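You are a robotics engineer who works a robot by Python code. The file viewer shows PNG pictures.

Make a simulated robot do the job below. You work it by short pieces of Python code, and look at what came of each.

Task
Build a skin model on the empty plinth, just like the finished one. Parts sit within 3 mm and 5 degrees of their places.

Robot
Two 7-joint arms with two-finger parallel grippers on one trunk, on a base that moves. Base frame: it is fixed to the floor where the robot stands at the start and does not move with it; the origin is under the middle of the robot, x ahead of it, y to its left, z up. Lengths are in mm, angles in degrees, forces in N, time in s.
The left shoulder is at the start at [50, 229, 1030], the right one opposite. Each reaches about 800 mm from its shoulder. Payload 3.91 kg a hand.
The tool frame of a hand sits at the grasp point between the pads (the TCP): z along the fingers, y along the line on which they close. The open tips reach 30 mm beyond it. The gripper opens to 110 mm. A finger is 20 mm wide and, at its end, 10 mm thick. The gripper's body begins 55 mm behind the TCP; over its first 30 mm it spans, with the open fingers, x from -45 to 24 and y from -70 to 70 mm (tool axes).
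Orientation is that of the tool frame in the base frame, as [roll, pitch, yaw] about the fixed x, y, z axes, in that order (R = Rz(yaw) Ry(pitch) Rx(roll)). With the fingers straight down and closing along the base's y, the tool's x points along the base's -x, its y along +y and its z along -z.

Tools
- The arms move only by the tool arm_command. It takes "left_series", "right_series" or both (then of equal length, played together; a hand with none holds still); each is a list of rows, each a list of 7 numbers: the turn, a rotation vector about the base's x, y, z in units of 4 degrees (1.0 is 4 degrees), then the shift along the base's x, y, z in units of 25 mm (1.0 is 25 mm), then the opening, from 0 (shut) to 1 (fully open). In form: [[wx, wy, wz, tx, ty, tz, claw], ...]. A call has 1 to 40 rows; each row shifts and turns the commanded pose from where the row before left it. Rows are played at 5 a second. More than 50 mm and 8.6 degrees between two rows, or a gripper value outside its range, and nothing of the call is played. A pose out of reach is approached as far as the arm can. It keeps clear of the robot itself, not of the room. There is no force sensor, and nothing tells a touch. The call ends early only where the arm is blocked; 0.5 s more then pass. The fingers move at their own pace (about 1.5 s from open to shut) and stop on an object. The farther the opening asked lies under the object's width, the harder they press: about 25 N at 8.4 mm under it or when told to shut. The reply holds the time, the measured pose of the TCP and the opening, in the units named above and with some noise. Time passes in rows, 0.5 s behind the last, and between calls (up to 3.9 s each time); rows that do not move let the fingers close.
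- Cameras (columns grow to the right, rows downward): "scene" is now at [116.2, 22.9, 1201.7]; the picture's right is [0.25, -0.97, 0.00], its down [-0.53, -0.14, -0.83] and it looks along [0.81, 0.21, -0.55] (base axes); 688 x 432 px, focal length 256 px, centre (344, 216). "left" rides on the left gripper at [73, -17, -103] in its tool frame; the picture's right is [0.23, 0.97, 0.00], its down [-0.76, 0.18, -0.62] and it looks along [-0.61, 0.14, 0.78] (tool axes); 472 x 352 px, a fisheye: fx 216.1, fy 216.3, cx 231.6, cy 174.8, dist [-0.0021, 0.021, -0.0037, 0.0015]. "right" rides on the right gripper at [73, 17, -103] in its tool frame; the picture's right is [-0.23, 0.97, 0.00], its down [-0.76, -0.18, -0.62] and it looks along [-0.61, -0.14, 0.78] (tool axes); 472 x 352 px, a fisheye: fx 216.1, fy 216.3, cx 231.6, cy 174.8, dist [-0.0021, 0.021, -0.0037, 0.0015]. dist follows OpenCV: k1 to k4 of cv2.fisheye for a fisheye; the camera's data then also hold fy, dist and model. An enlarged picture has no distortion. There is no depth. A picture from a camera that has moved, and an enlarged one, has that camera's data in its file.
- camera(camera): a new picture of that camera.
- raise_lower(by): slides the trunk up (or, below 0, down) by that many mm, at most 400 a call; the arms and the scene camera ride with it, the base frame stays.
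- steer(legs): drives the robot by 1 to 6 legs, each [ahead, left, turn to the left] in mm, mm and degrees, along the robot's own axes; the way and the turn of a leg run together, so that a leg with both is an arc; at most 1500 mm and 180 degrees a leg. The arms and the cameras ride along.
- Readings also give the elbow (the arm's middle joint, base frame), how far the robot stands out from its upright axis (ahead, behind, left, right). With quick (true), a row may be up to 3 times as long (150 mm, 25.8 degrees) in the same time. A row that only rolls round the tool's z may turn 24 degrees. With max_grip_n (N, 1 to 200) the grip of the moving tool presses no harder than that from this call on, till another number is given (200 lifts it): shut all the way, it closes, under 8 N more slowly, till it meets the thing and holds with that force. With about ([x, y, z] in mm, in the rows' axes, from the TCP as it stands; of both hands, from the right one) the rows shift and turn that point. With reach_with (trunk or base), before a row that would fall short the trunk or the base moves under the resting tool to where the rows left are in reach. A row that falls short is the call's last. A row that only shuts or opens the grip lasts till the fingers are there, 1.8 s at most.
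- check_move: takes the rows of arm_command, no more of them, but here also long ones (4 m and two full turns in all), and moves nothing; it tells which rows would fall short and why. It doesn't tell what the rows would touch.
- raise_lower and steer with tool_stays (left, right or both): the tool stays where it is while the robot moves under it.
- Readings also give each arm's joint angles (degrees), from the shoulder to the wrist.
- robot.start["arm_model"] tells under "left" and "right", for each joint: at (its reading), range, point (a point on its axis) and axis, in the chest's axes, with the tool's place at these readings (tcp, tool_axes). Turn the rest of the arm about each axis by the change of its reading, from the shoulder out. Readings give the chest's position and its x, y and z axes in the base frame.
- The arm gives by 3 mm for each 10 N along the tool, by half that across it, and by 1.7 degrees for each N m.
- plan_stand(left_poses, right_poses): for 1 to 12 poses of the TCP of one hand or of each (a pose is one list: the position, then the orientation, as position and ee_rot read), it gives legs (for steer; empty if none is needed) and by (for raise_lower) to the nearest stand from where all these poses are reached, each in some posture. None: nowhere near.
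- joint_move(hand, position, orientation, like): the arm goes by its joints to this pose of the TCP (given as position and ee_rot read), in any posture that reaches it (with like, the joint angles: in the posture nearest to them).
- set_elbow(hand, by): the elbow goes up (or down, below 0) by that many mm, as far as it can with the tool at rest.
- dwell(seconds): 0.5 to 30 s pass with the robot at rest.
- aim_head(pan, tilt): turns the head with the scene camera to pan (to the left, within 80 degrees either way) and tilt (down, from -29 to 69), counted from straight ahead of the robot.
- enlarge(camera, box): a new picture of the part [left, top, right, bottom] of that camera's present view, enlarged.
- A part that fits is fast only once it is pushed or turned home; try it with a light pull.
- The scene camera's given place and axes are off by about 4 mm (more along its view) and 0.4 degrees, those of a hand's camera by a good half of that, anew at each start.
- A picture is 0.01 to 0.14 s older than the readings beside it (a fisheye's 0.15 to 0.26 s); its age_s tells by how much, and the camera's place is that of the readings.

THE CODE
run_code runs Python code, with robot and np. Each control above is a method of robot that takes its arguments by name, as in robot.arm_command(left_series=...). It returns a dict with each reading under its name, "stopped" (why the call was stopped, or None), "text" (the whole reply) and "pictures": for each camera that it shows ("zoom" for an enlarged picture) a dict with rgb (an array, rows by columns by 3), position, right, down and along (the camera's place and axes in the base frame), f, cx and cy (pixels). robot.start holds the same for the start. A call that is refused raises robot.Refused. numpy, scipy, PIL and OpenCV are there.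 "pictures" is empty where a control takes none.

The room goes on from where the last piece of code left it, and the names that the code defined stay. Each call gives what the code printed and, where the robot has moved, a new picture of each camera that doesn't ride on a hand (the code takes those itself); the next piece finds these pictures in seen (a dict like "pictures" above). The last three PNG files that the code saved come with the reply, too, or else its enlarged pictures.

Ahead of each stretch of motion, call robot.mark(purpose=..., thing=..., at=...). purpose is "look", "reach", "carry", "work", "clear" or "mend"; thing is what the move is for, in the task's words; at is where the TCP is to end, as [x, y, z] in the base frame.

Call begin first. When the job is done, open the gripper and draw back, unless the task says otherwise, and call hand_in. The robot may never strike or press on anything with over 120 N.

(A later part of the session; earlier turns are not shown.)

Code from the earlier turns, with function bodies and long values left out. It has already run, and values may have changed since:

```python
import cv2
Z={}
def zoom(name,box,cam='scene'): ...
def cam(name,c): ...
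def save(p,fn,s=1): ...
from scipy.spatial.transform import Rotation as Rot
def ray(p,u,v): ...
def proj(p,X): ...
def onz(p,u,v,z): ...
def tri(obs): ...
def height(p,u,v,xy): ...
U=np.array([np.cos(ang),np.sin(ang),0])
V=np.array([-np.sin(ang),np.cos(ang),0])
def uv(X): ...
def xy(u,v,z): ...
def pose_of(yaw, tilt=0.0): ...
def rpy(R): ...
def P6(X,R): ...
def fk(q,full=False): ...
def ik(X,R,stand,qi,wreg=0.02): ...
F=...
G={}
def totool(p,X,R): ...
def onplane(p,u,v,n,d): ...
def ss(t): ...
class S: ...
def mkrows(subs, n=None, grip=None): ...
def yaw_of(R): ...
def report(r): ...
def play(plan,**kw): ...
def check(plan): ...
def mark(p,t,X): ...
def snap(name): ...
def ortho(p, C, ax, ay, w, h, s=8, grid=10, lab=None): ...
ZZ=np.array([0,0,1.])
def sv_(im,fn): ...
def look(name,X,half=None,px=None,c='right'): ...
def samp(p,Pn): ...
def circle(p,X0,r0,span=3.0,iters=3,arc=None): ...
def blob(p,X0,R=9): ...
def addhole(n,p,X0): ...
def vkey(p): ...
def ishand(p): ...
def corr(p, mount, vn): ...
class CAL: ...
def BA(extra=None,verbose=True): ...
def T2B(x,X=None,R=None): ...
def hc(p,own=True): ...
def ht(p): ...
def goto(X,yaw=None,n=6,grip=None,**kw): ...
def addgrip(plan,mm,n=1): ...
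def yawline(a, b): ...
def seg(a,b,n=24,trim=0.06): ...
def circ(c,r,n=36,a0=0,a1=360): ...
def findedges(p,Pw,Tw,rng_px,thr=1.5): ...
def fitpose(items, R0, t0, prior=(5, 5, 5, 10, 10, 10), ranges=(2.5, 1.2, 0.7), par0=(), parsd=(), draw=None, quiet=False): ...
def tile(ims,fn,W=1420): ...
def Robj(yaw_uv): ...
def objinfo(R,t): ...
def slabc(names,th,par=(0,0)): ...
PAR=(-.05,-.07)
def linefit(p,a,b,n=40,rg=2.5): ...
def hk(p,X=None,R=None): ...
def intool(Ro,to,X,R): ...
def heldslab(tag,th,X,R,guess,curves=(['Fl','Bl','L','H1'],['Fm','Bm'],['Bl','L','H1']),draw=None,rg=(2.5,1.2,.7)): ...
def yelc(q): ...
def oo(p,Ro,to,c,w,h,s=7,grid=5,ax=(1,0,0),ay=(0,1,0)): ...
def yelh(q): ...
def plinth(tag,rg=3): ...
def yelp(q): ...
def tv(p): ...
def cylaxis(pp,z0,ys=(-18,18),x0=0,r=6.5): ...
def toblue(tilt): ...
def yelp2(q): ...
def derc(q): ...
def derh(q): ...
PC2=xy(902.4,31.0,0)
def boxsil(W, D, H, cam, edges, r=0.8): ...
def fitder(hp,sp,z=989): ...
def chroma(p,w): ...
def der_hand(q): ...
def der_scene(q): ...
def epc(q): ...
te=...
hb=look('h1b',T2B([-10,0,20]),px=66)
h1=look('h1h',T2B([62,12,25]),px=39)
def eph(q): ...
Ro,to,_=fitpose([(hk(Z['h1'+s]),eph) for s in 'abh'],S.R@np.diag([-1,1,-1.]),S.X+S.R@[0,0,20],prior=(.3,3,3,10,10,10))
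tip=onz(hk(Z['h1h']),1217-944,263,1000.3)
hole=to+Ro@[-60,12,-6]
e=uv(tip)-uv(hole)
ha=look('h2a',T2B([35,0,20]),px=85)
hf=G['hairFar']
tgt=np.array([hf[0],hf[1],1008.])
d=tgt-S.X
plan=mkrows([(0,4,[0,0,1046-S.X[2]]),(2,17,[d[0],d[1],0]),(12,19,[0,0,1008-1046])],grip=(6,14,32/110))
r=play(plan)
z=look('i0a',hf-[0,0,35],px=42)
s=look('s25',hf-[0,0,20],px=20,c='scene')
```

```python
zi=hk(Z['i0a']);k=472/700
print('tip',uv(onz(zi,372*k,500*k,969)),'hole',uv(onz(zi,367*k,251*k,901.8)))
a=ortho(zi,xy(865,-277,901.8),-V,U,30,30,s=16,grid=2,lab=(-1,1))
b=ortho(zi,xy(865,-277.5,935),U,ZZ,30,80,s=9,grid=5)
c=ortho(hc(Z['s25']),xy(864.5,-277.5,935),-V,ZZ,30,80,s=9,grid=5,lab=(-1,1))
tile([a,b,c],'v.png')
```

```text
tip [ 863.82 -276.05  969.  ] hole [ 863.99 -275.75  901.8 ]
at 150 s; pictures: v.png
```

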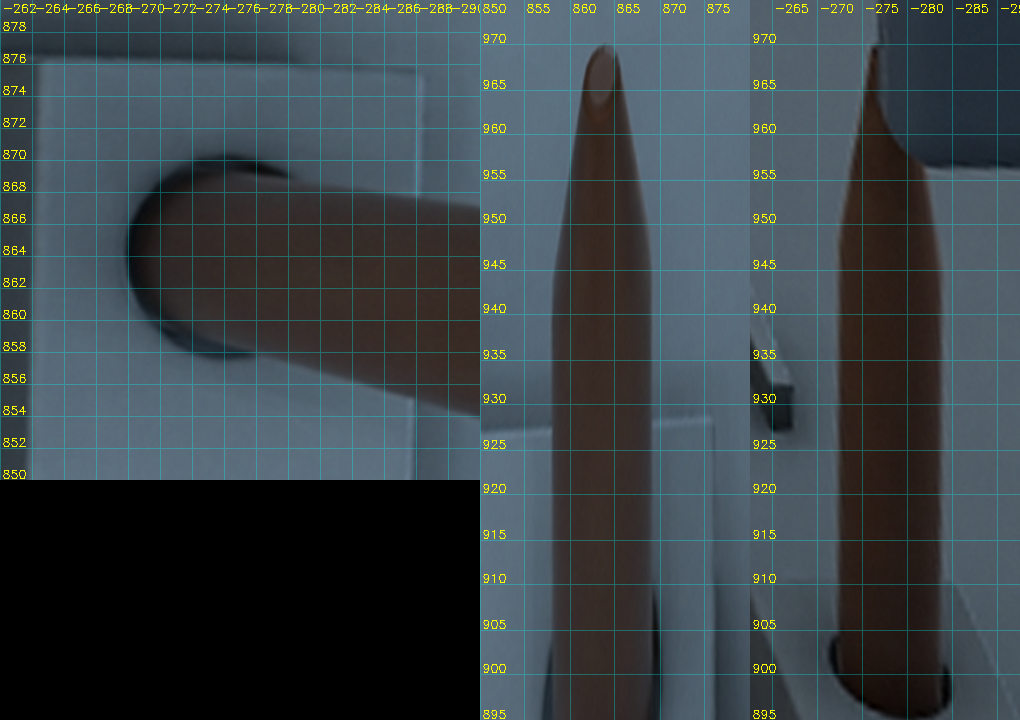

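```python
r=play(addgrip(goto(xy(863.85,-276.1,955),n=8,grip=(3,7,20/110)),0))
assert 7<r['right_finger_gap']<12.5
Rp2=pose_of(-76.19);PX2,PY2=Rp2[:,0],Rp2[:,1];PC3=xy(902.7,31.2,0)
tgt=PC3+12*PX2-18.5*PY2;tgt[2]=1081;d=tgt-S.X
mark('carry','first hair',[tgt[0],tgt[1],1037])
plan=mkrows([(0,13,[0,0,1092-S.X[2]]),(6,23,[d[0],d[1],0]),(20,25,[0,0,1081-1092])])
for X in plan[1]: print(uv(X).round(),end=';')
check(plan)
r=play(plan)
p=snap('i1');z=look('i1a',T2B([3,0,62]),px=39);z2=look('i1b',T2B([15,18,80]),px=70)
s=look('s26',xy(885,35,1010),px=27,c='scene')
tile([cv2.resize(z['rgb'],(700,700)),cv2.resize(z2['rgb'],(700,700)),s['rgb']],'v.png')
```

```text
stopped None | cmd [ 863.85 -276.1   955.  ] -76.19 | meas-cmd(uv) [-0.   -0.07  2.2 ] rot [-0.02  0.1  -0.01] | gap 9.6 | q [76.5, 90.5, -88.8, 83.9, -88.4, 77.9, -55.6] elbow [ 609.85 -424.15 1209.9 ] chest z 1213.5 t 152.3
[ 864. -276.  955.];[ 864. -276.  957.];[ 864. -276.  964.];[ 864. -276.  974.];[ 864. -276.  986.];[ 864. -276. 1000.];[ 864. -276. 1016.];[ 864. -273. 1031.];[ 865. -264. 1047.];[ 866. -250. 1061.];[ 867. -231. 1073.];[ 868. -209. 1083.];[ 870. -185. 1090.];[ 871. -158. 1092.];[ 873. -130. 1092.];[ 875. -102. 1092.];[ 877.  -75. 1092.];[ 878.  -48. 1092.];[ 880.  -23. 1092.];[ 881.   -1. 1092.];[ 883.   17. 1092.];[ 883.   31. 1091.];[ 884.   40. 1088.];[ 884.   43. 1085.];[ 884.   43. 1082.];[ 884.   43. 1081.];every row is in reach
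stopped None | cmd [ 884.26   43.29 1081.  ] -76.19 | meas-cmd(uv) [ 0.34 -0.4   0.5 ] rot [-0.    0.   -0.01] | gap 9.6 | q [92.4, 43.4, -82.7, 59.4, -92.9, 98.7, -32.9] elbow [ 704.28 -195.98 1226.9 ] chest z 1214.9 t 157.6
at 158 s; pictures: scene, v.png
```

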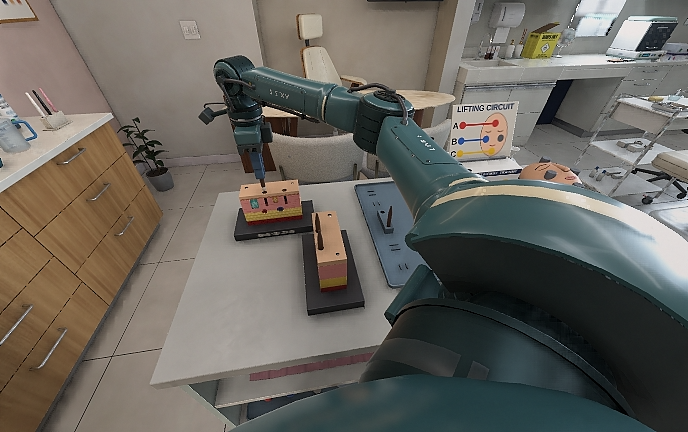

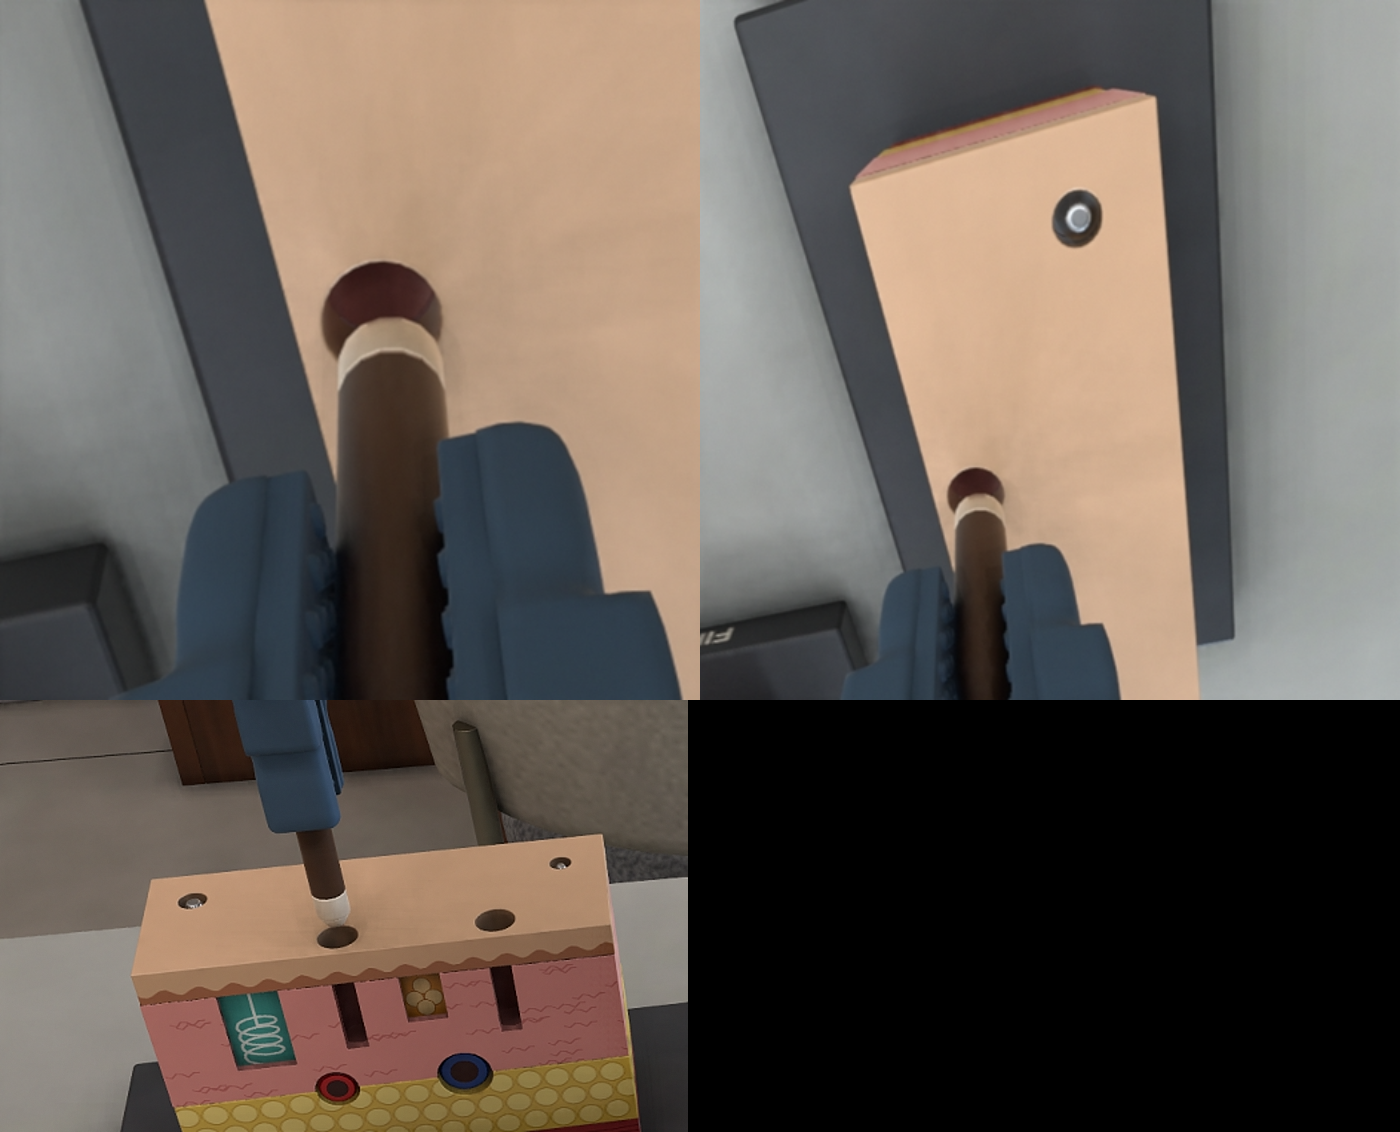

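```python
def ep_hand(hx): return lambda q:[seg([-75,-28,0],[-20,-28,0],24),seg([-75,28,0],[55,28,0],60),seg([-75,-28,0],[-75,28,0],30),circ([hx,-18.5,0],6.4,24,100,260),circ([-60,12,0],4.63)]
def ep_scene(q): return [seg([-75,-28,0],[-75,28,0],20),seg([-75,28,0],[-30,28,0],20),seg([10,28,0],[35,28,0],14),seg([75,-28,0],[75,28,0],20),seg([-75,-28,0],[75,-28,0],50,.02),circ([38,-18.5,0],6.4,24),circ([-12,-18.5,0],6.4,24),circ([-60,12,0],4.63),circ([60,12,0],3.63)]
def hairview(hp,sp,hx):
    Rh,th,_=fitpose([(hk(Z[k]),ep_hand(hx)) for k in hp],Robj(-.3),np.r_[PC3[:2],1001],prior=(.15,.15,3,10,10,10),ranges=(3,1.5,.7));print('hand ',objinfo(Rh,th))
    Rs,ts,_=fitpose([(hc(Z[sp]),ep_scene)],Robj(-.3),np.r_[PC3[:2]+[.2,-.6],1001.7],prior=(.1,.1,.3,10,10,10),ranges=(3,1.5,.7),draw='fit2.png');print('scene',objinfo(Rs,ts))
    ph=totool(hk(Z[hp[0]]),th,Rh);ps=totool(hc(Z[sp]),ts,Rs)
    print('tool axis in slab frame',Rh.T@(S.X+S.R@[0,0,73]-th),Rot.from_matrix(Rh.T@S.R@np.diag([-1,1,-1.])).as_euler('xyz',degrees=True))
    a=ortho(ph,[hx,-18.5,0],(1,0,0),(0,1,0),24,24,s=20,grid=2)
    b=ortho(ph,[hx,-18.5,25],(0,1,0),(0,0,1),24,64,s=12,grid=2)
    c=ortho(ps,[hx,-18.5,20],(1,0,0),(0,0,1),26,60,s=13,grid=2)
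    tile([a,b,c],'v.png')
    return Rh,th,ph,ps
Rh,th,ph,ps=hairview(['i1a','i1b'],'s26',-12)
```

```text
fit n 215 med 0.29 in 1.0 x [ 0.08 -0.54  0.13 -0.66 -0.54 -0.14] sd [0.18 0.36 0.04 0.03 0.03 0.14]
hand  centre [ 901.92   30.84 1000.86] roll(x) 0.54 pitch(y) -0.05 yaw -0.17
fit n 246 med 0.28 in 0.98 x [ 0.01 -0.18 -0.05 -0.26 -0.71  0.27] sd [0.06 0.06 0.08 0.34 0.15 0.23]
scene centre [ 902.32   29.94 1001.97] roll(x) 0.18 pitch(y) -0.03 yaw -0.35
tool axis in slab frame [-12.4  -17.63   7.32] [-0.54  0.05 -0.11]
at 158 s; pictures: fit2.png, v.png
```

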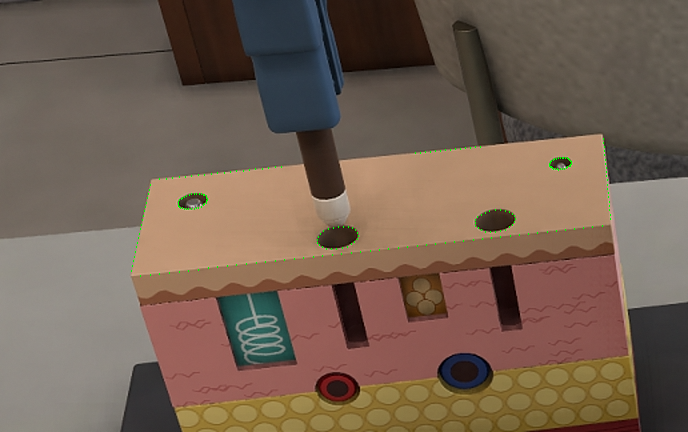

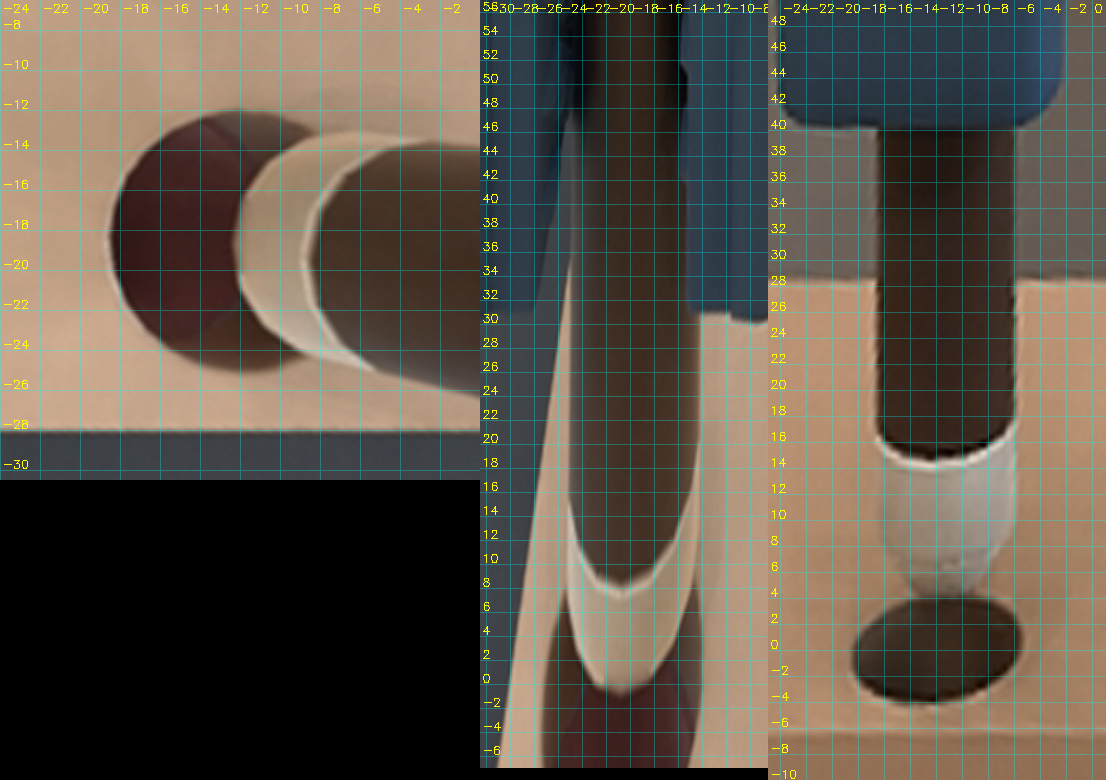

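```python
r=play(mkrows([(0,3,-0.8*PY2+0.55*PX2),(0,12,[0,0,-43.5])]))
p=snap('i2');z=look('i2a',T2B([3,0,30]),px=50)
s=look('s27',xy(885,35,995),px=27,c='scene')
tile([z['rgb'],s['rgb']],'v.png')
```

```text
stopped None | cmd [ 883.46   43.85 1037.5 ] -76.19 | meas-cmd(uv) [ 0.09 -0.59 -0.8 ] rot [-0.02  0.1  -0.01] | gap 9.6 | q [87.9, 44.2, -83.3, 61.0, -93.7, 93.9, -32.3] elbow [ 702.75 -197.96 1206.3 ] chest z 1214.9 t 160.3
at 160 s; pictures: scene, v.png
```

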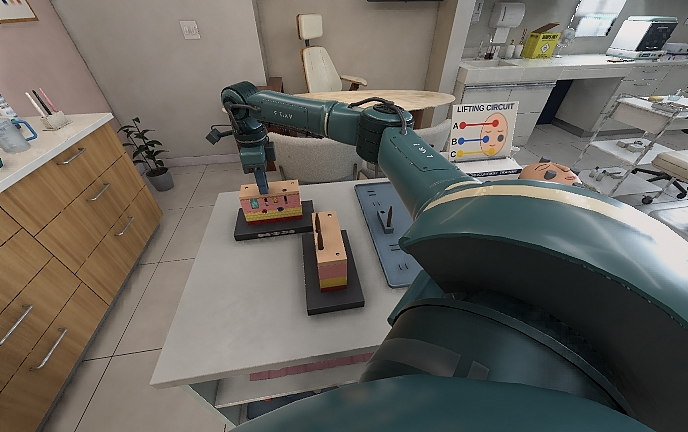

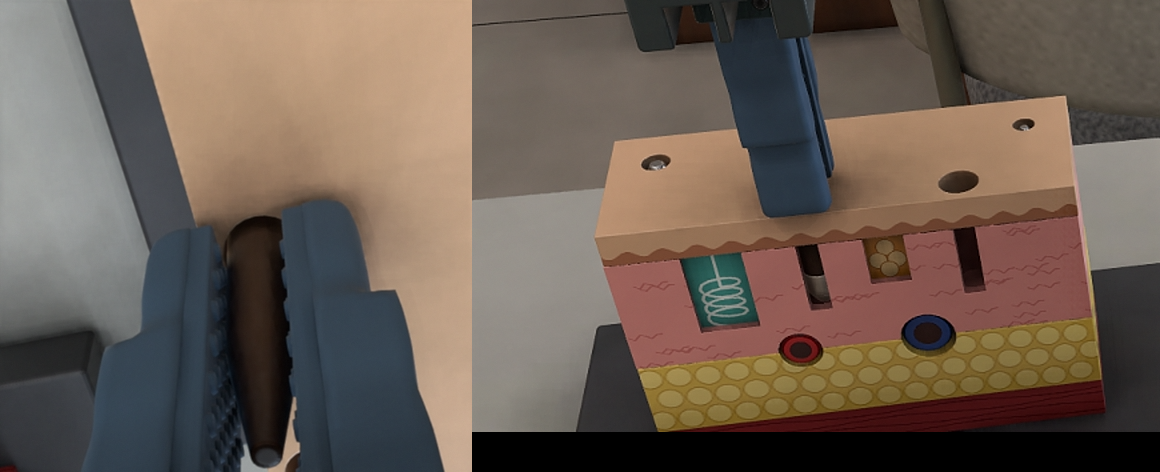

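```python
S.h1_final=S.X.copy()
mark('clear','first hair',S.X+[0,0,55])
r=play(([[0,0,0,0,0,0,30/110]],[S.X],[S.R]))
tgt=xy(804.3,-274.3,1008);d=tgt-S.X
mark('reach','second hair',[tgt[0],tgt[1],955])
plan=mkrows([(0,6,[0,0,1092-S.X[2]]),(5,20,[d[0],d[1],0]),(12,22,[0,0,1008-1092])])
for X in plan[1]: print(uv(X).round(),end=';')
r=play(plan)
p=snap('j0');z=look('j0a',xy(804,-275,935),px=42)
zi=hk(z)
a=ortho(zi,xy(804,-275,901.8),-V,U,30,30,s=16,grid=2,lab=(-1,1))
b=ortho(zi,xy(804,-279,969),-V,U,30,30,s=16,grid=2,lab=(-1,1))
s=look('s28',xy(900,30,990),px=34,c='scene')
tile([a,b,s['rgb']],'v.png')
```

```text
stopped None | cmd [ 883.46   43.85 1037.5 ] -76.19 | meas-cmd(uv) [-0.56 -1.15  1.7 ] rot [-0.02  0.1  -0.01] | gap 30.6 | q [88.0, 44.2, -83.3, 61.0, -93.7, 94.0, -32.3] elbow [ 702.75 -197.96 1206.3 ] chest z 1214.9 t 161.1
[ 883.   44. 1038.];[ 883.   44. 1042.];[ 883.   44. 1052.];[ 883.   44. 1065.];[ 883.   44. 1078.];[ 883.   44. 1088.];[ 882.   40. 1092.];[ 880.   28. 1092.];[ 875.   11. 1092.];[ 870.  -12. 1092.];[ 863.  -39. 1092.];[ 856.  -68. 1092.];[ 848.  -99. 1092.];[ 840. -131. 1090.];[ 832. -162. 1083.];[ 825. -192. 1074.];[ 818. -218. 1062.];[ 813. -241. 1050.];[ 808. -259. 1038.];[ 805. -270. 1026.];[ 804. -274. 1017.];[ 804. -274. 1010.];[ 804. -274. 1008.];stopped None | cmd [ 804.3 -274.3 1008. ] -76.19 | meas-cmd(uv) [ 0.71 -0.9  -0.3 ] rot [-0.02  0.1  -0.01] | gap 30.6 | q [82.2, 100.8, -85.4, 101.3, -89.0, 86.9, -48.2] elbow [ 566.03 -459.85 1216.1 ] chest z 1207.3 t 165.8
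at 166 s; pictures: scene, v.png
```

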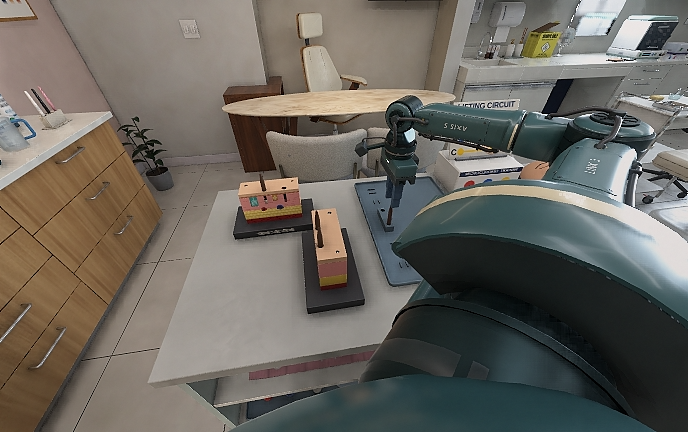

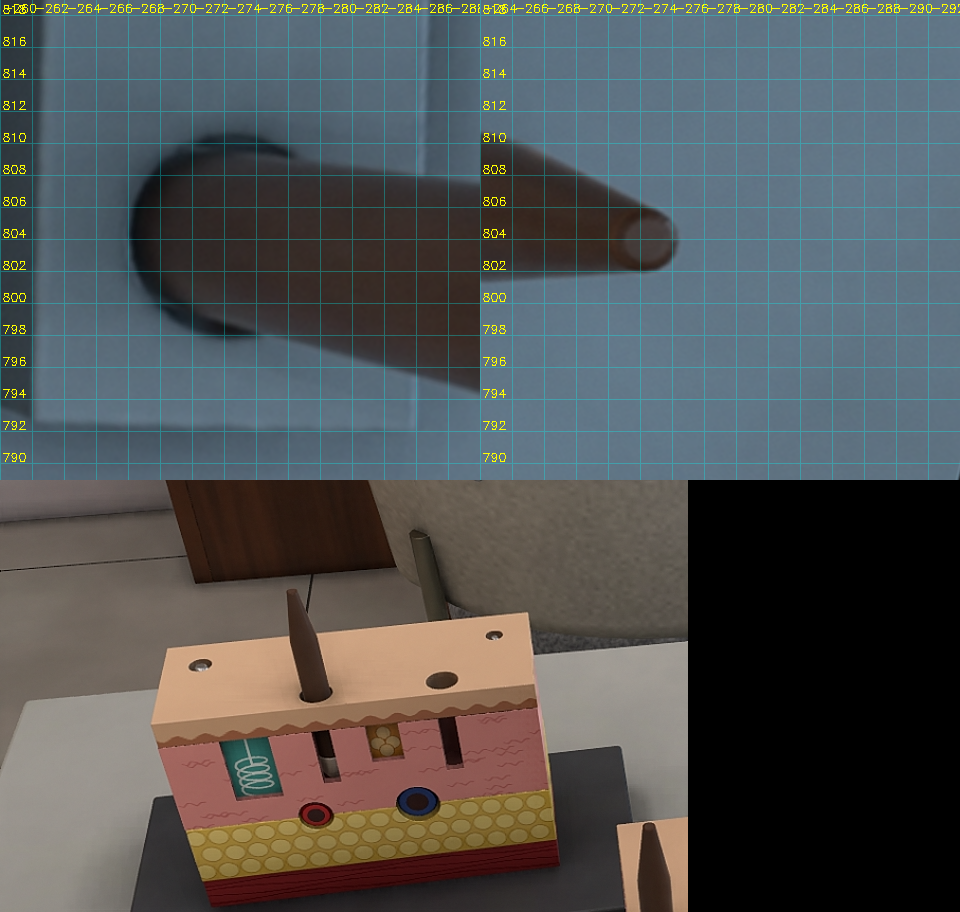

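```python
r=play(addgrip(goto(xy(804.1,-274.5,955),n=8,grip=(3,7,20/110)),0))
assert 7<r['right_finger_gap']<12.5
tgt=S.h1_final-50*PX2;tgt[2]=1081;d=tgt-S.X
mark('carry','second hair',[tgt[0],tgt[1],1037])
plan=mkrows([(0,13,[0,0,1092-S.X[2]]),(6,22,[d[0],d[1],0]),(19,24,[0,0,1081-1092])])
for X in plan[1]: print(uv(X).round(),end=';')
r=play(plan)
p=snap('j1');z=look('j1a',T2B([3,0,62]),px=39);z2=look('j1b',T2B([45,18,80]),px=85)
s=look('s29',xy(885,25,1010),px=27,c='scene')
tile([cv2.resize(z['rgb'],(700,700)),cv2.resize(z2['rgb'],(700,700)),s['rgb']],'v0.png')
def ep_scene(q): return [seg([-75,-28,0],[-75,28,0],20),seg([-75,28,0],[-35,28,0],20),seg([-5,28,0],[15,28,0],10),seg([50,28,0],[75,28,0],10),seg([75,-28,0],[75,28,0],20),seg([-75,-28,0],[75,-28,0],50,.02),circ([38,-18.5,0],6.4,24),circ([-60,12,0],4.63),circ([60,12,0],3.63)]
Rh,th,ph,ps=hairview(['j1a','j1b'],'s29',38)
```

```text
stopped None | cmd [ 804.1 -274.5  955. ] -76.19 | meas-cmd(uv) [ 0.08 -1.94 -0.5 ] rot [-0.02  0.1  -0.01] | gap 9.8 | q [77.3, 99.5, -90.8, 100.3, -90.2, 76.7, -48.1] elbow [ 571.47 -454.61 1216.1 ] chest z 1207.3 t 168.2
[ 804. -274.  955.];[ 804. -274.  957.];[ 804. -274.  964.];[ 804. -274.  974.];[ 804. -274.  986.];[ 804. -274. 1000.];[ 804. -274. 1016.];[ 805. -271. 1031.];[ 807. -263. 1047.];[ 811. -250. 1061.];[ 816. -233. 1073.];[ 822. -212. 1083.];[ 829. -190. 1090.];[ 836. -165. 1092.];[ 844. -140. 1092.];[ 851. -115. 1092.];[ 858.  -91. 1092.];[ 865.  -68. 1092.];[ 871.  -48. 1092.];[ 876.  -31. 1092.];[ 880.  -18. 1091.];[ 882.   -9. 1088.];[ 883.   -6. 1085.];[ 883.   -6. 1082.];[ 883.   -6. 1081.];stopped None | cmd [ 883.21   -6.15 1081.  ] -76.19 | meas-cmd(uv) [ 1.16 -1.94 -0.7 ] rot [-0.02  0.1  -0.01] | gap 9.7 | q [88.7, 51.5, -75.3, 67.4, -95.9, 102.3, -33.8]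 elbow [ 704.59 -237.81 1209.1 ] chest z 1207.4 t 173.4
fit n 161 med 0.08 in 1.0 x [-0.05 -0.1   0.07 -0.54 -0.77  2.54] sd [0.14 0.24 0.03 0.02 0.05 0.1 ]
hand  centre [ 901.99   30.58 1003.54] roll(x) 0.08 pitch(y) -0.07 yaw -0.23
fit n 231 med 0.33 in 0.96 x [ 0.02 -0.2  -0.04 -0.18 -0.81  0.26] sd [0.06 0.06 0.1  0.34 0.15 0.23]
scene centre [ 902.38   29.83 1001.96] roll(x) 0.20 pitch(y) -0.03 yaw -0.34
tool axis in slab frame [ 36.81 -18.62   4.44] [-0.08  0.07 -0.05]
at 173 s; pictures: scene, v0.png, fit2.png, v.png
```

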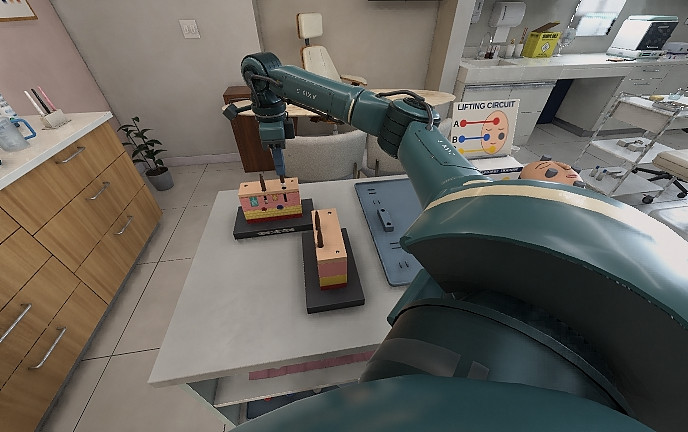

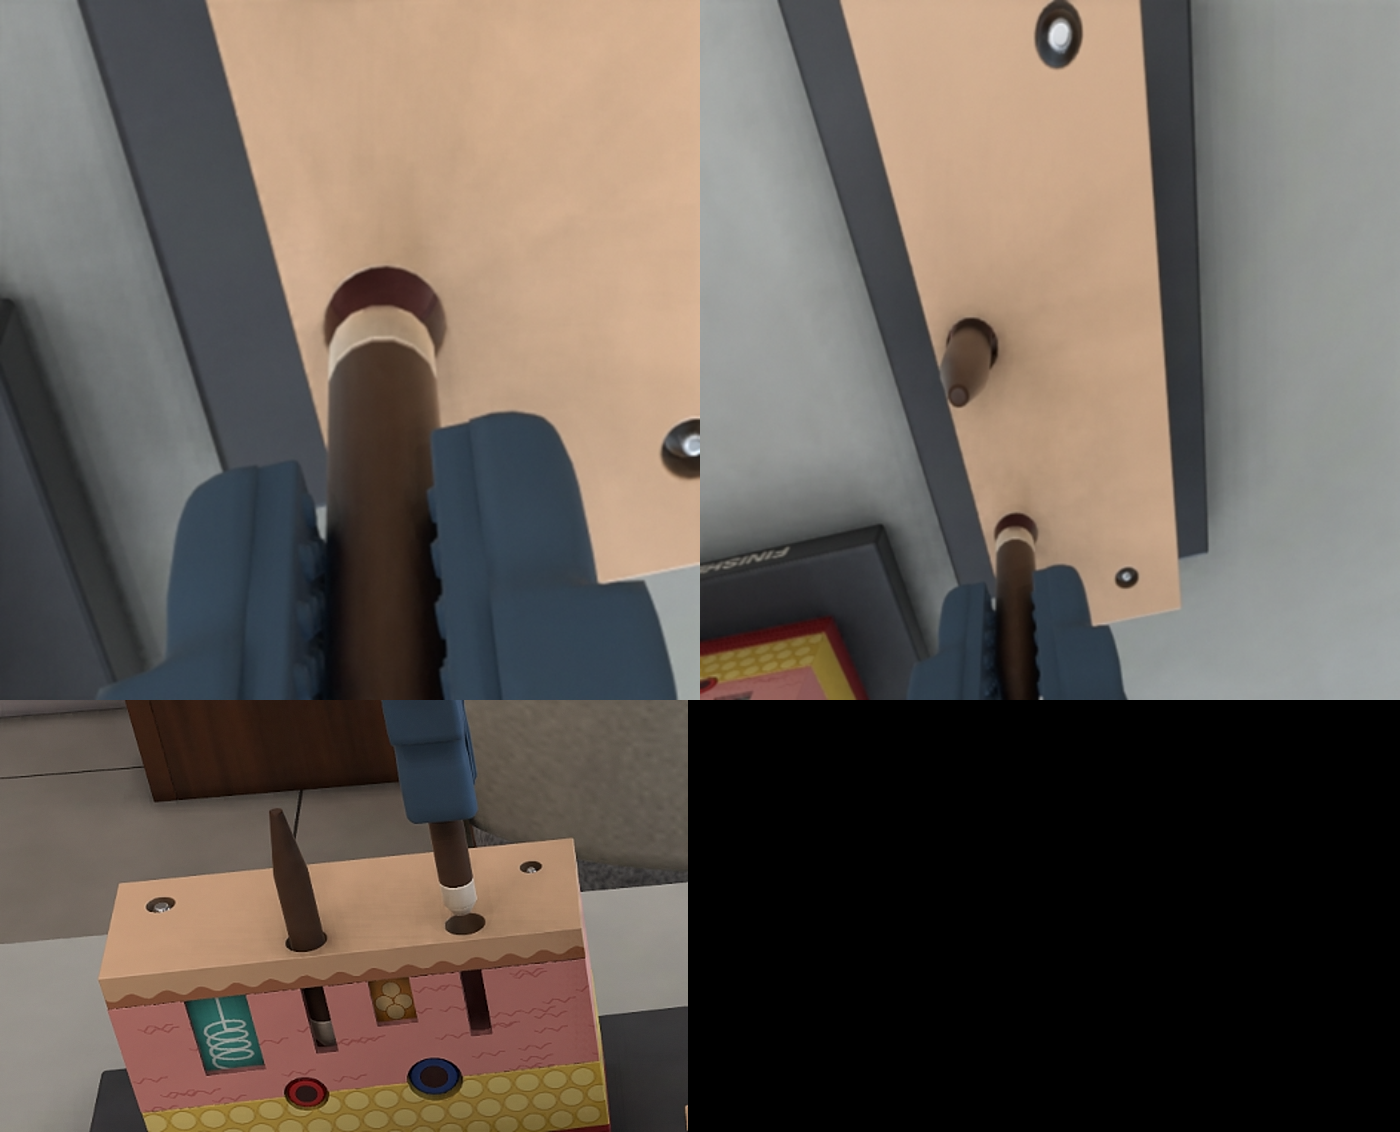

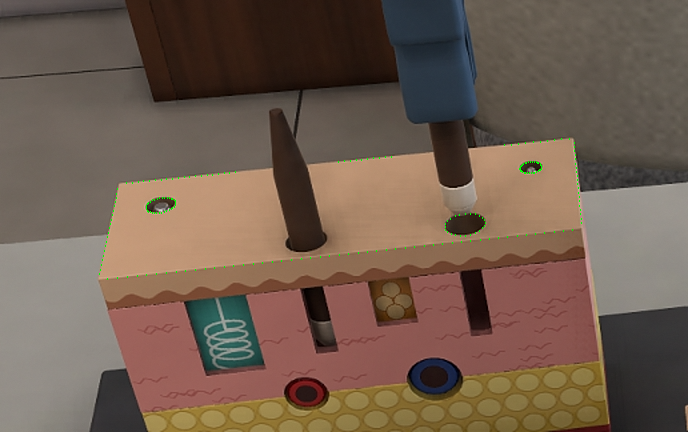

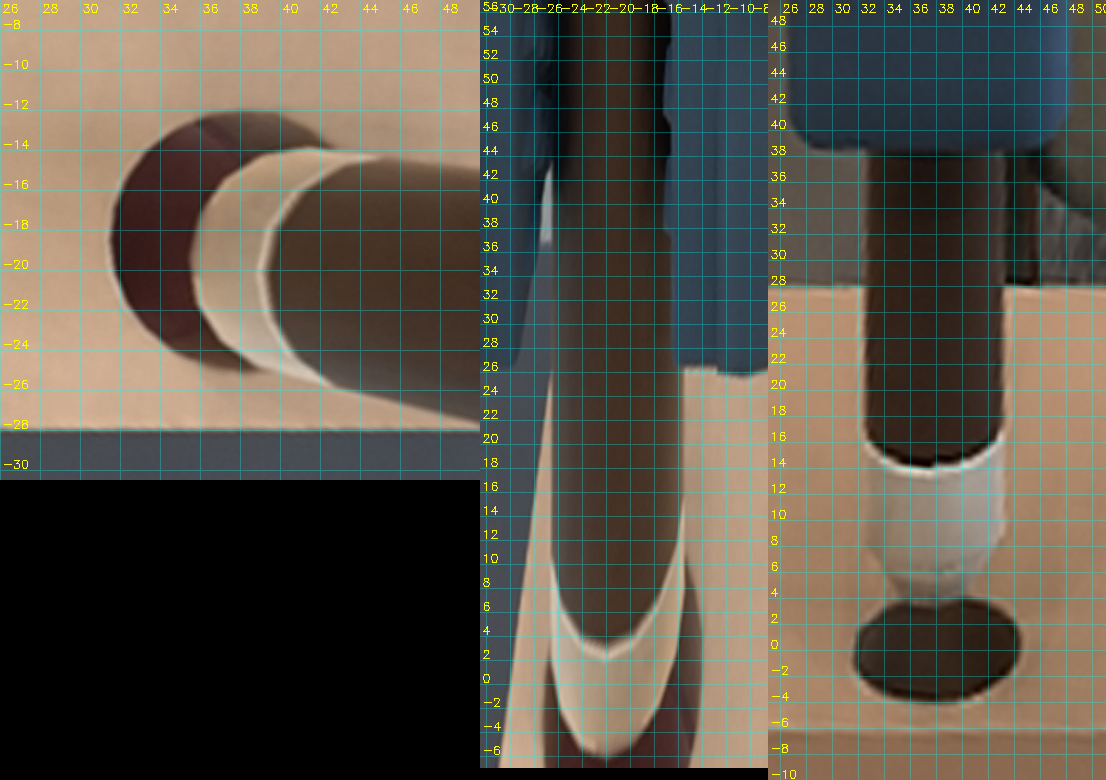

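```python
r=play(mkrows([(0,3,0.45*PY2-0.15*PX2),(0,12,[0,0,-42.8])]))
p=snap('j2');z=look('j2a',T2B([3,0,30]),px=50)
s=look('s30',xy(885,25,995),px=27,c='scene')
tile([z['rgb'],s['rgb']],'v.png')
```

```text
stopped None | cmd [ 883.66   -6.3  1038.2 ] -76.19 | meas-cmd(uv) [ 0.79 -1.08  1.2 ] rot [-0.02  0.1  -0.01] | gap 9.7 | q [85.7, 52.4, -78.3, 68.2, -95.4, 96.8, -33.6] elbow [ 703.93 -241.67 1194.8 ] chest z 1207.3 t 176.1
at 176 s; pictures: scene, v.png
```

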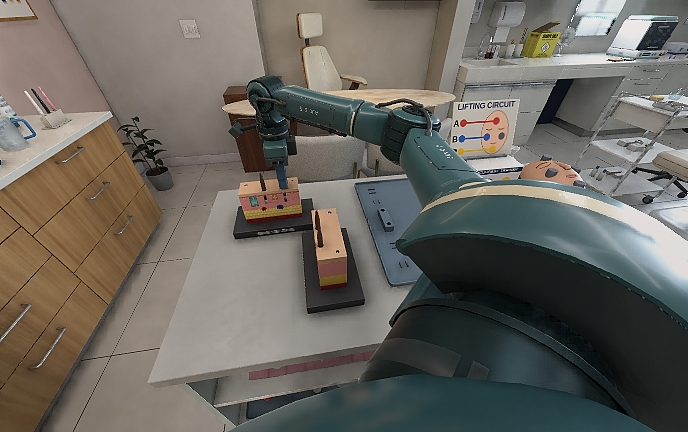

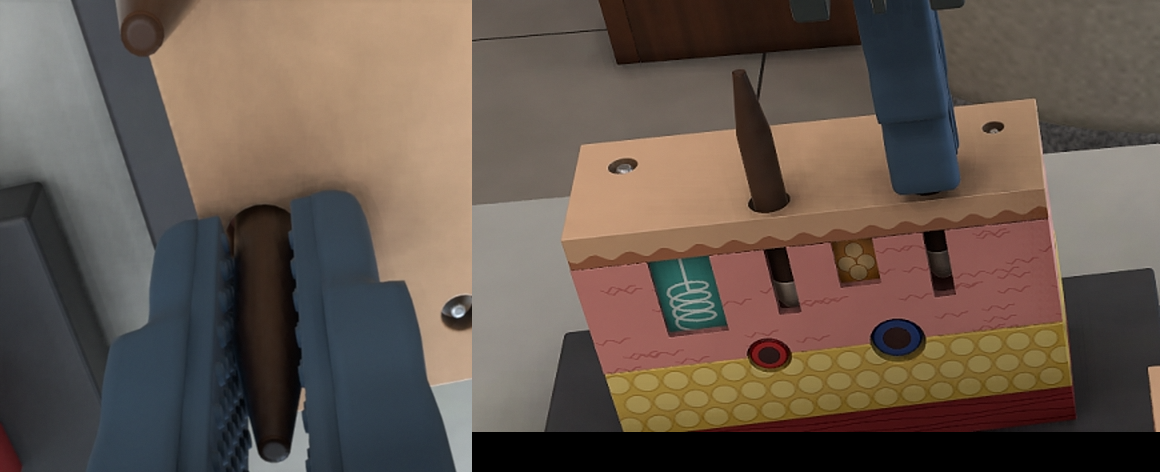

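```python
r=play(addgrip(goto(S.X+[0,0,-2.5],n=2),32))
tgt=xy(820,-60,1150);d=tgt-S.X
mark('clear','finished skin model',tgt)
plan=mkrows([(0,10,[0,0,d[2]]),(5,13,[d[0],d[1],0])],grip=(2,10,1.0))
for X in plan[1]: print(uv(X).round(),end=';')
check(plan)
r=play(plan)
p=snap('k0');save(p,'k0.png',2)
s=look('s31',xy(895,28,975),px=36,c='scene');save(s,'s31.png',1.6)
Rs,ts,_=fitpose([(hc(s),lambda q:[seg([-75,-28,0],[-75,28,0],20),seg([-75,28,0],[-35,28,0],20),seg([50,28,0],[75,28,0],10),seg([75,-28,0],[75,28,0],20),seg([-75,-28,0],[75,-28,0],50,.02),circ([-60,12,0],4.63),circ([60,12,0],3.63)])],Robj(-.3),np.r_[PC3[:2]+[0,-1.2],1002],prior=(.1,.1,.3,10,10,10),ranges=(3,1.5,.7));print(objinfo(Rs,ts))
ps=totool(hc(s),ts,Rs)
sv_(ortho(ps,[0,-28,-20],(1,0,0),(0,0,1),170,170,s=6,grid=10),'face2.png')
```

```text
stopped None | cmd [ 883.66   -6.3  1035.7 ] -76.19 | meas-cmd(uv) [ 0.23 -1.25  2.6 ] rot [-0.02  0.1  -0.01] | gap 31.6 | q [85.4, 52.5, -78.3, 68.5, -95.4, 96.6, -33.5] elbow [ 701.34 -242.98 1194.4 ] chest z 1207.3 t 177.2
[ 884.   -6. 1036.];[ 884.   -6. 1039.];[ 884.   -6. 1048.];[ 884.   -6. 1060.];[ 884.   -6. 1076.];[ 884.   -6. 1093.];[ 881.   -9. 1110.];[ 874.  -15. 1125.];[ 864.  -23. 1138.];[ 852.  -33. 1147.];[ 840.  -43. 1150.];[ 830.  -52. 1150.];[ 823.  -58. 1150.];[ 820.  -60. 1150.];every row is in reach
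stopped None | cmd [ 820.  -60. 1150.] -76.19 | meas-cmd(uv) [0.84 0.13 0.6 ] rot [0.19 0.05 0.09] | gap 109.6 | q [100.2, 64.5, -79.8, 88.0, -86.0, 109.3, -24.3] elbow [ 683.49 -309.53 1238.4 ] chest z 1208.4 t 180.4
fit n 193 med 0.06 in 0.98 x [ 0.16 -0.15  0.45  0.06 -0.19  0.14] sd [0.12 0.09 0.19 0.43 0.18 0.29]
centre [ 902.42   29.84 1002.14] roll(x) 0.18 pitch(y) 0.12 yaw 0.15
at 180 s; pictures: scene, k0.png, s31.png, face2.png
```

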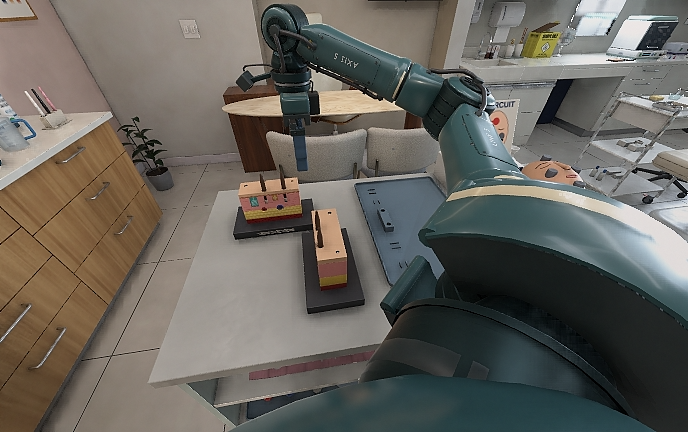

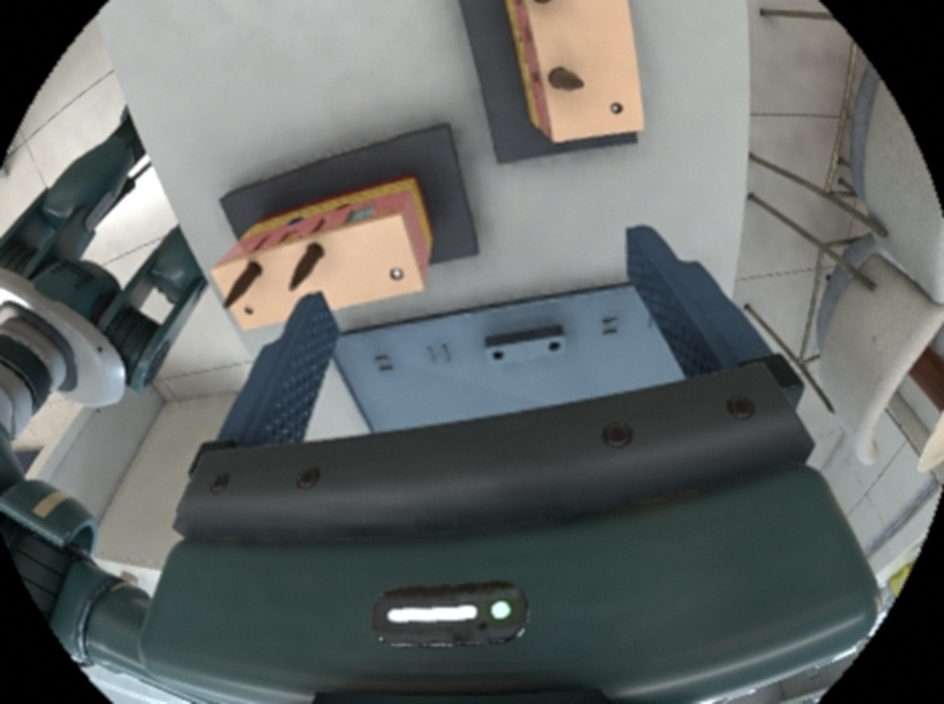

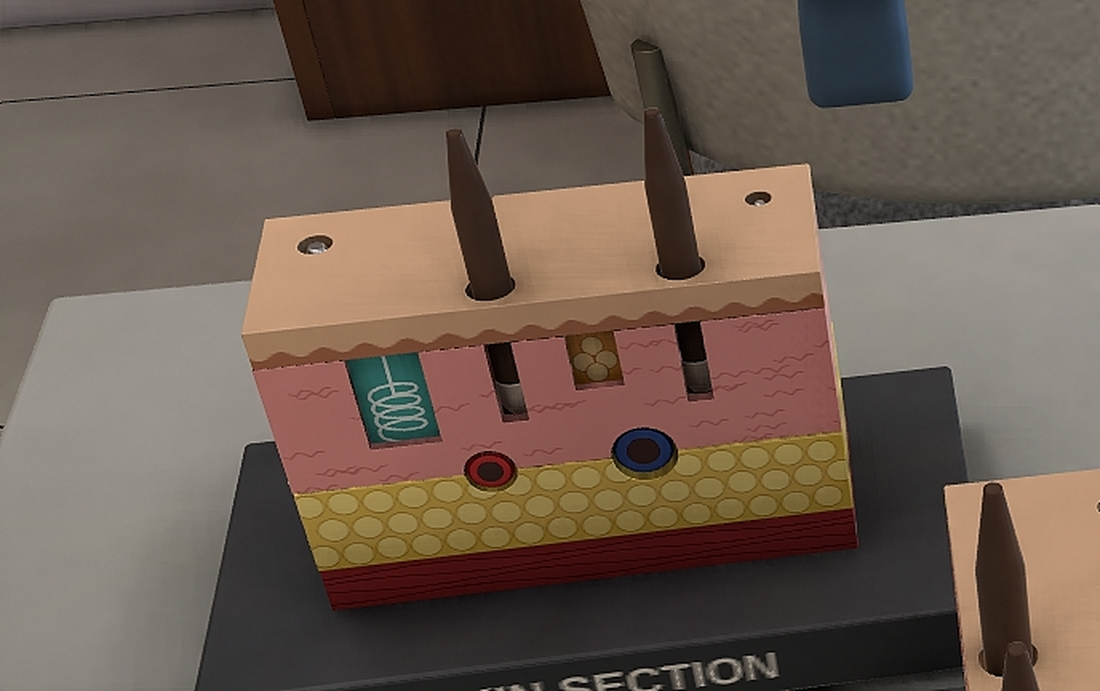

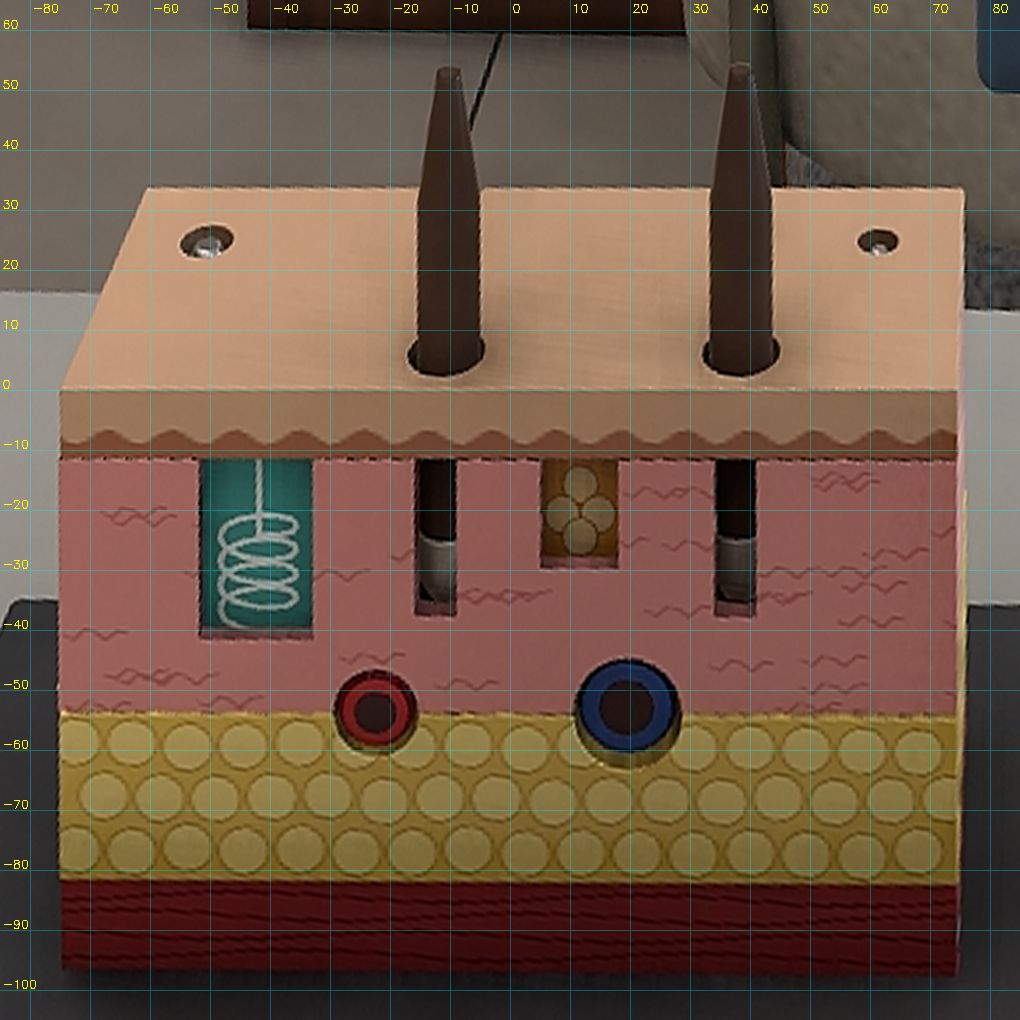

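```python
s2_=look('s32',ts+Rs@[0,-28,-54],px=20,c='scene');ps2=totool(hc(s2_),ts,Rs)
a=ortho(ps2,[-1,-28,-54],(1,0,0),(0,0,1),70,26,s=19,grid=2)
print(ps2['position'])
Ro,to,_=fitpose([(hk(Z['d3a']),lambda q:[seg([-70,-28,0],[-31,-28,0]),seg([-70,28,0],[-31,28,0]),seg([-13,-28,0],[9,-28,0],12),seg([-13,28,0],[9,28,0],12),seg([38,-28,0],[65,-28,0]),seg([38,28,0],[65,28,0]),circ([60,12,0],3.63,16,90,270)])],Robj(-.4),xy(901.5,30.5,947.5),prior=(.1,.1,3,2,2,3));print(objinfo(Ro,to))
b=oo(hk(Z['d3a']),Ro,to,[0,0,-.5],76,66,s=10,grid=2)
tile([a,b],'v.png')
z=look('k0f',ts+Rs@[10,-28,-54],px=36);save(z,'k0f.png',2)
z=look('k0m',xy(700,-68,947),px=39);save(z,'k0m.png',2)
```

```text
[  83.86 -590.32  371.62]
fit n 115 med 0.09 in 1.0 x [ 0.02  0.01 -0.03  0.37 -0.23  1.28] sd [0.08 0.1  0.03 0.04 0.14 0.09]
centre [901.8   30.19 948.78] roll(x) -0.01 pitch(y) 0.02 yaw -0.43
at 180 s; pictures: v.png, k0f.png, k0m.png
```

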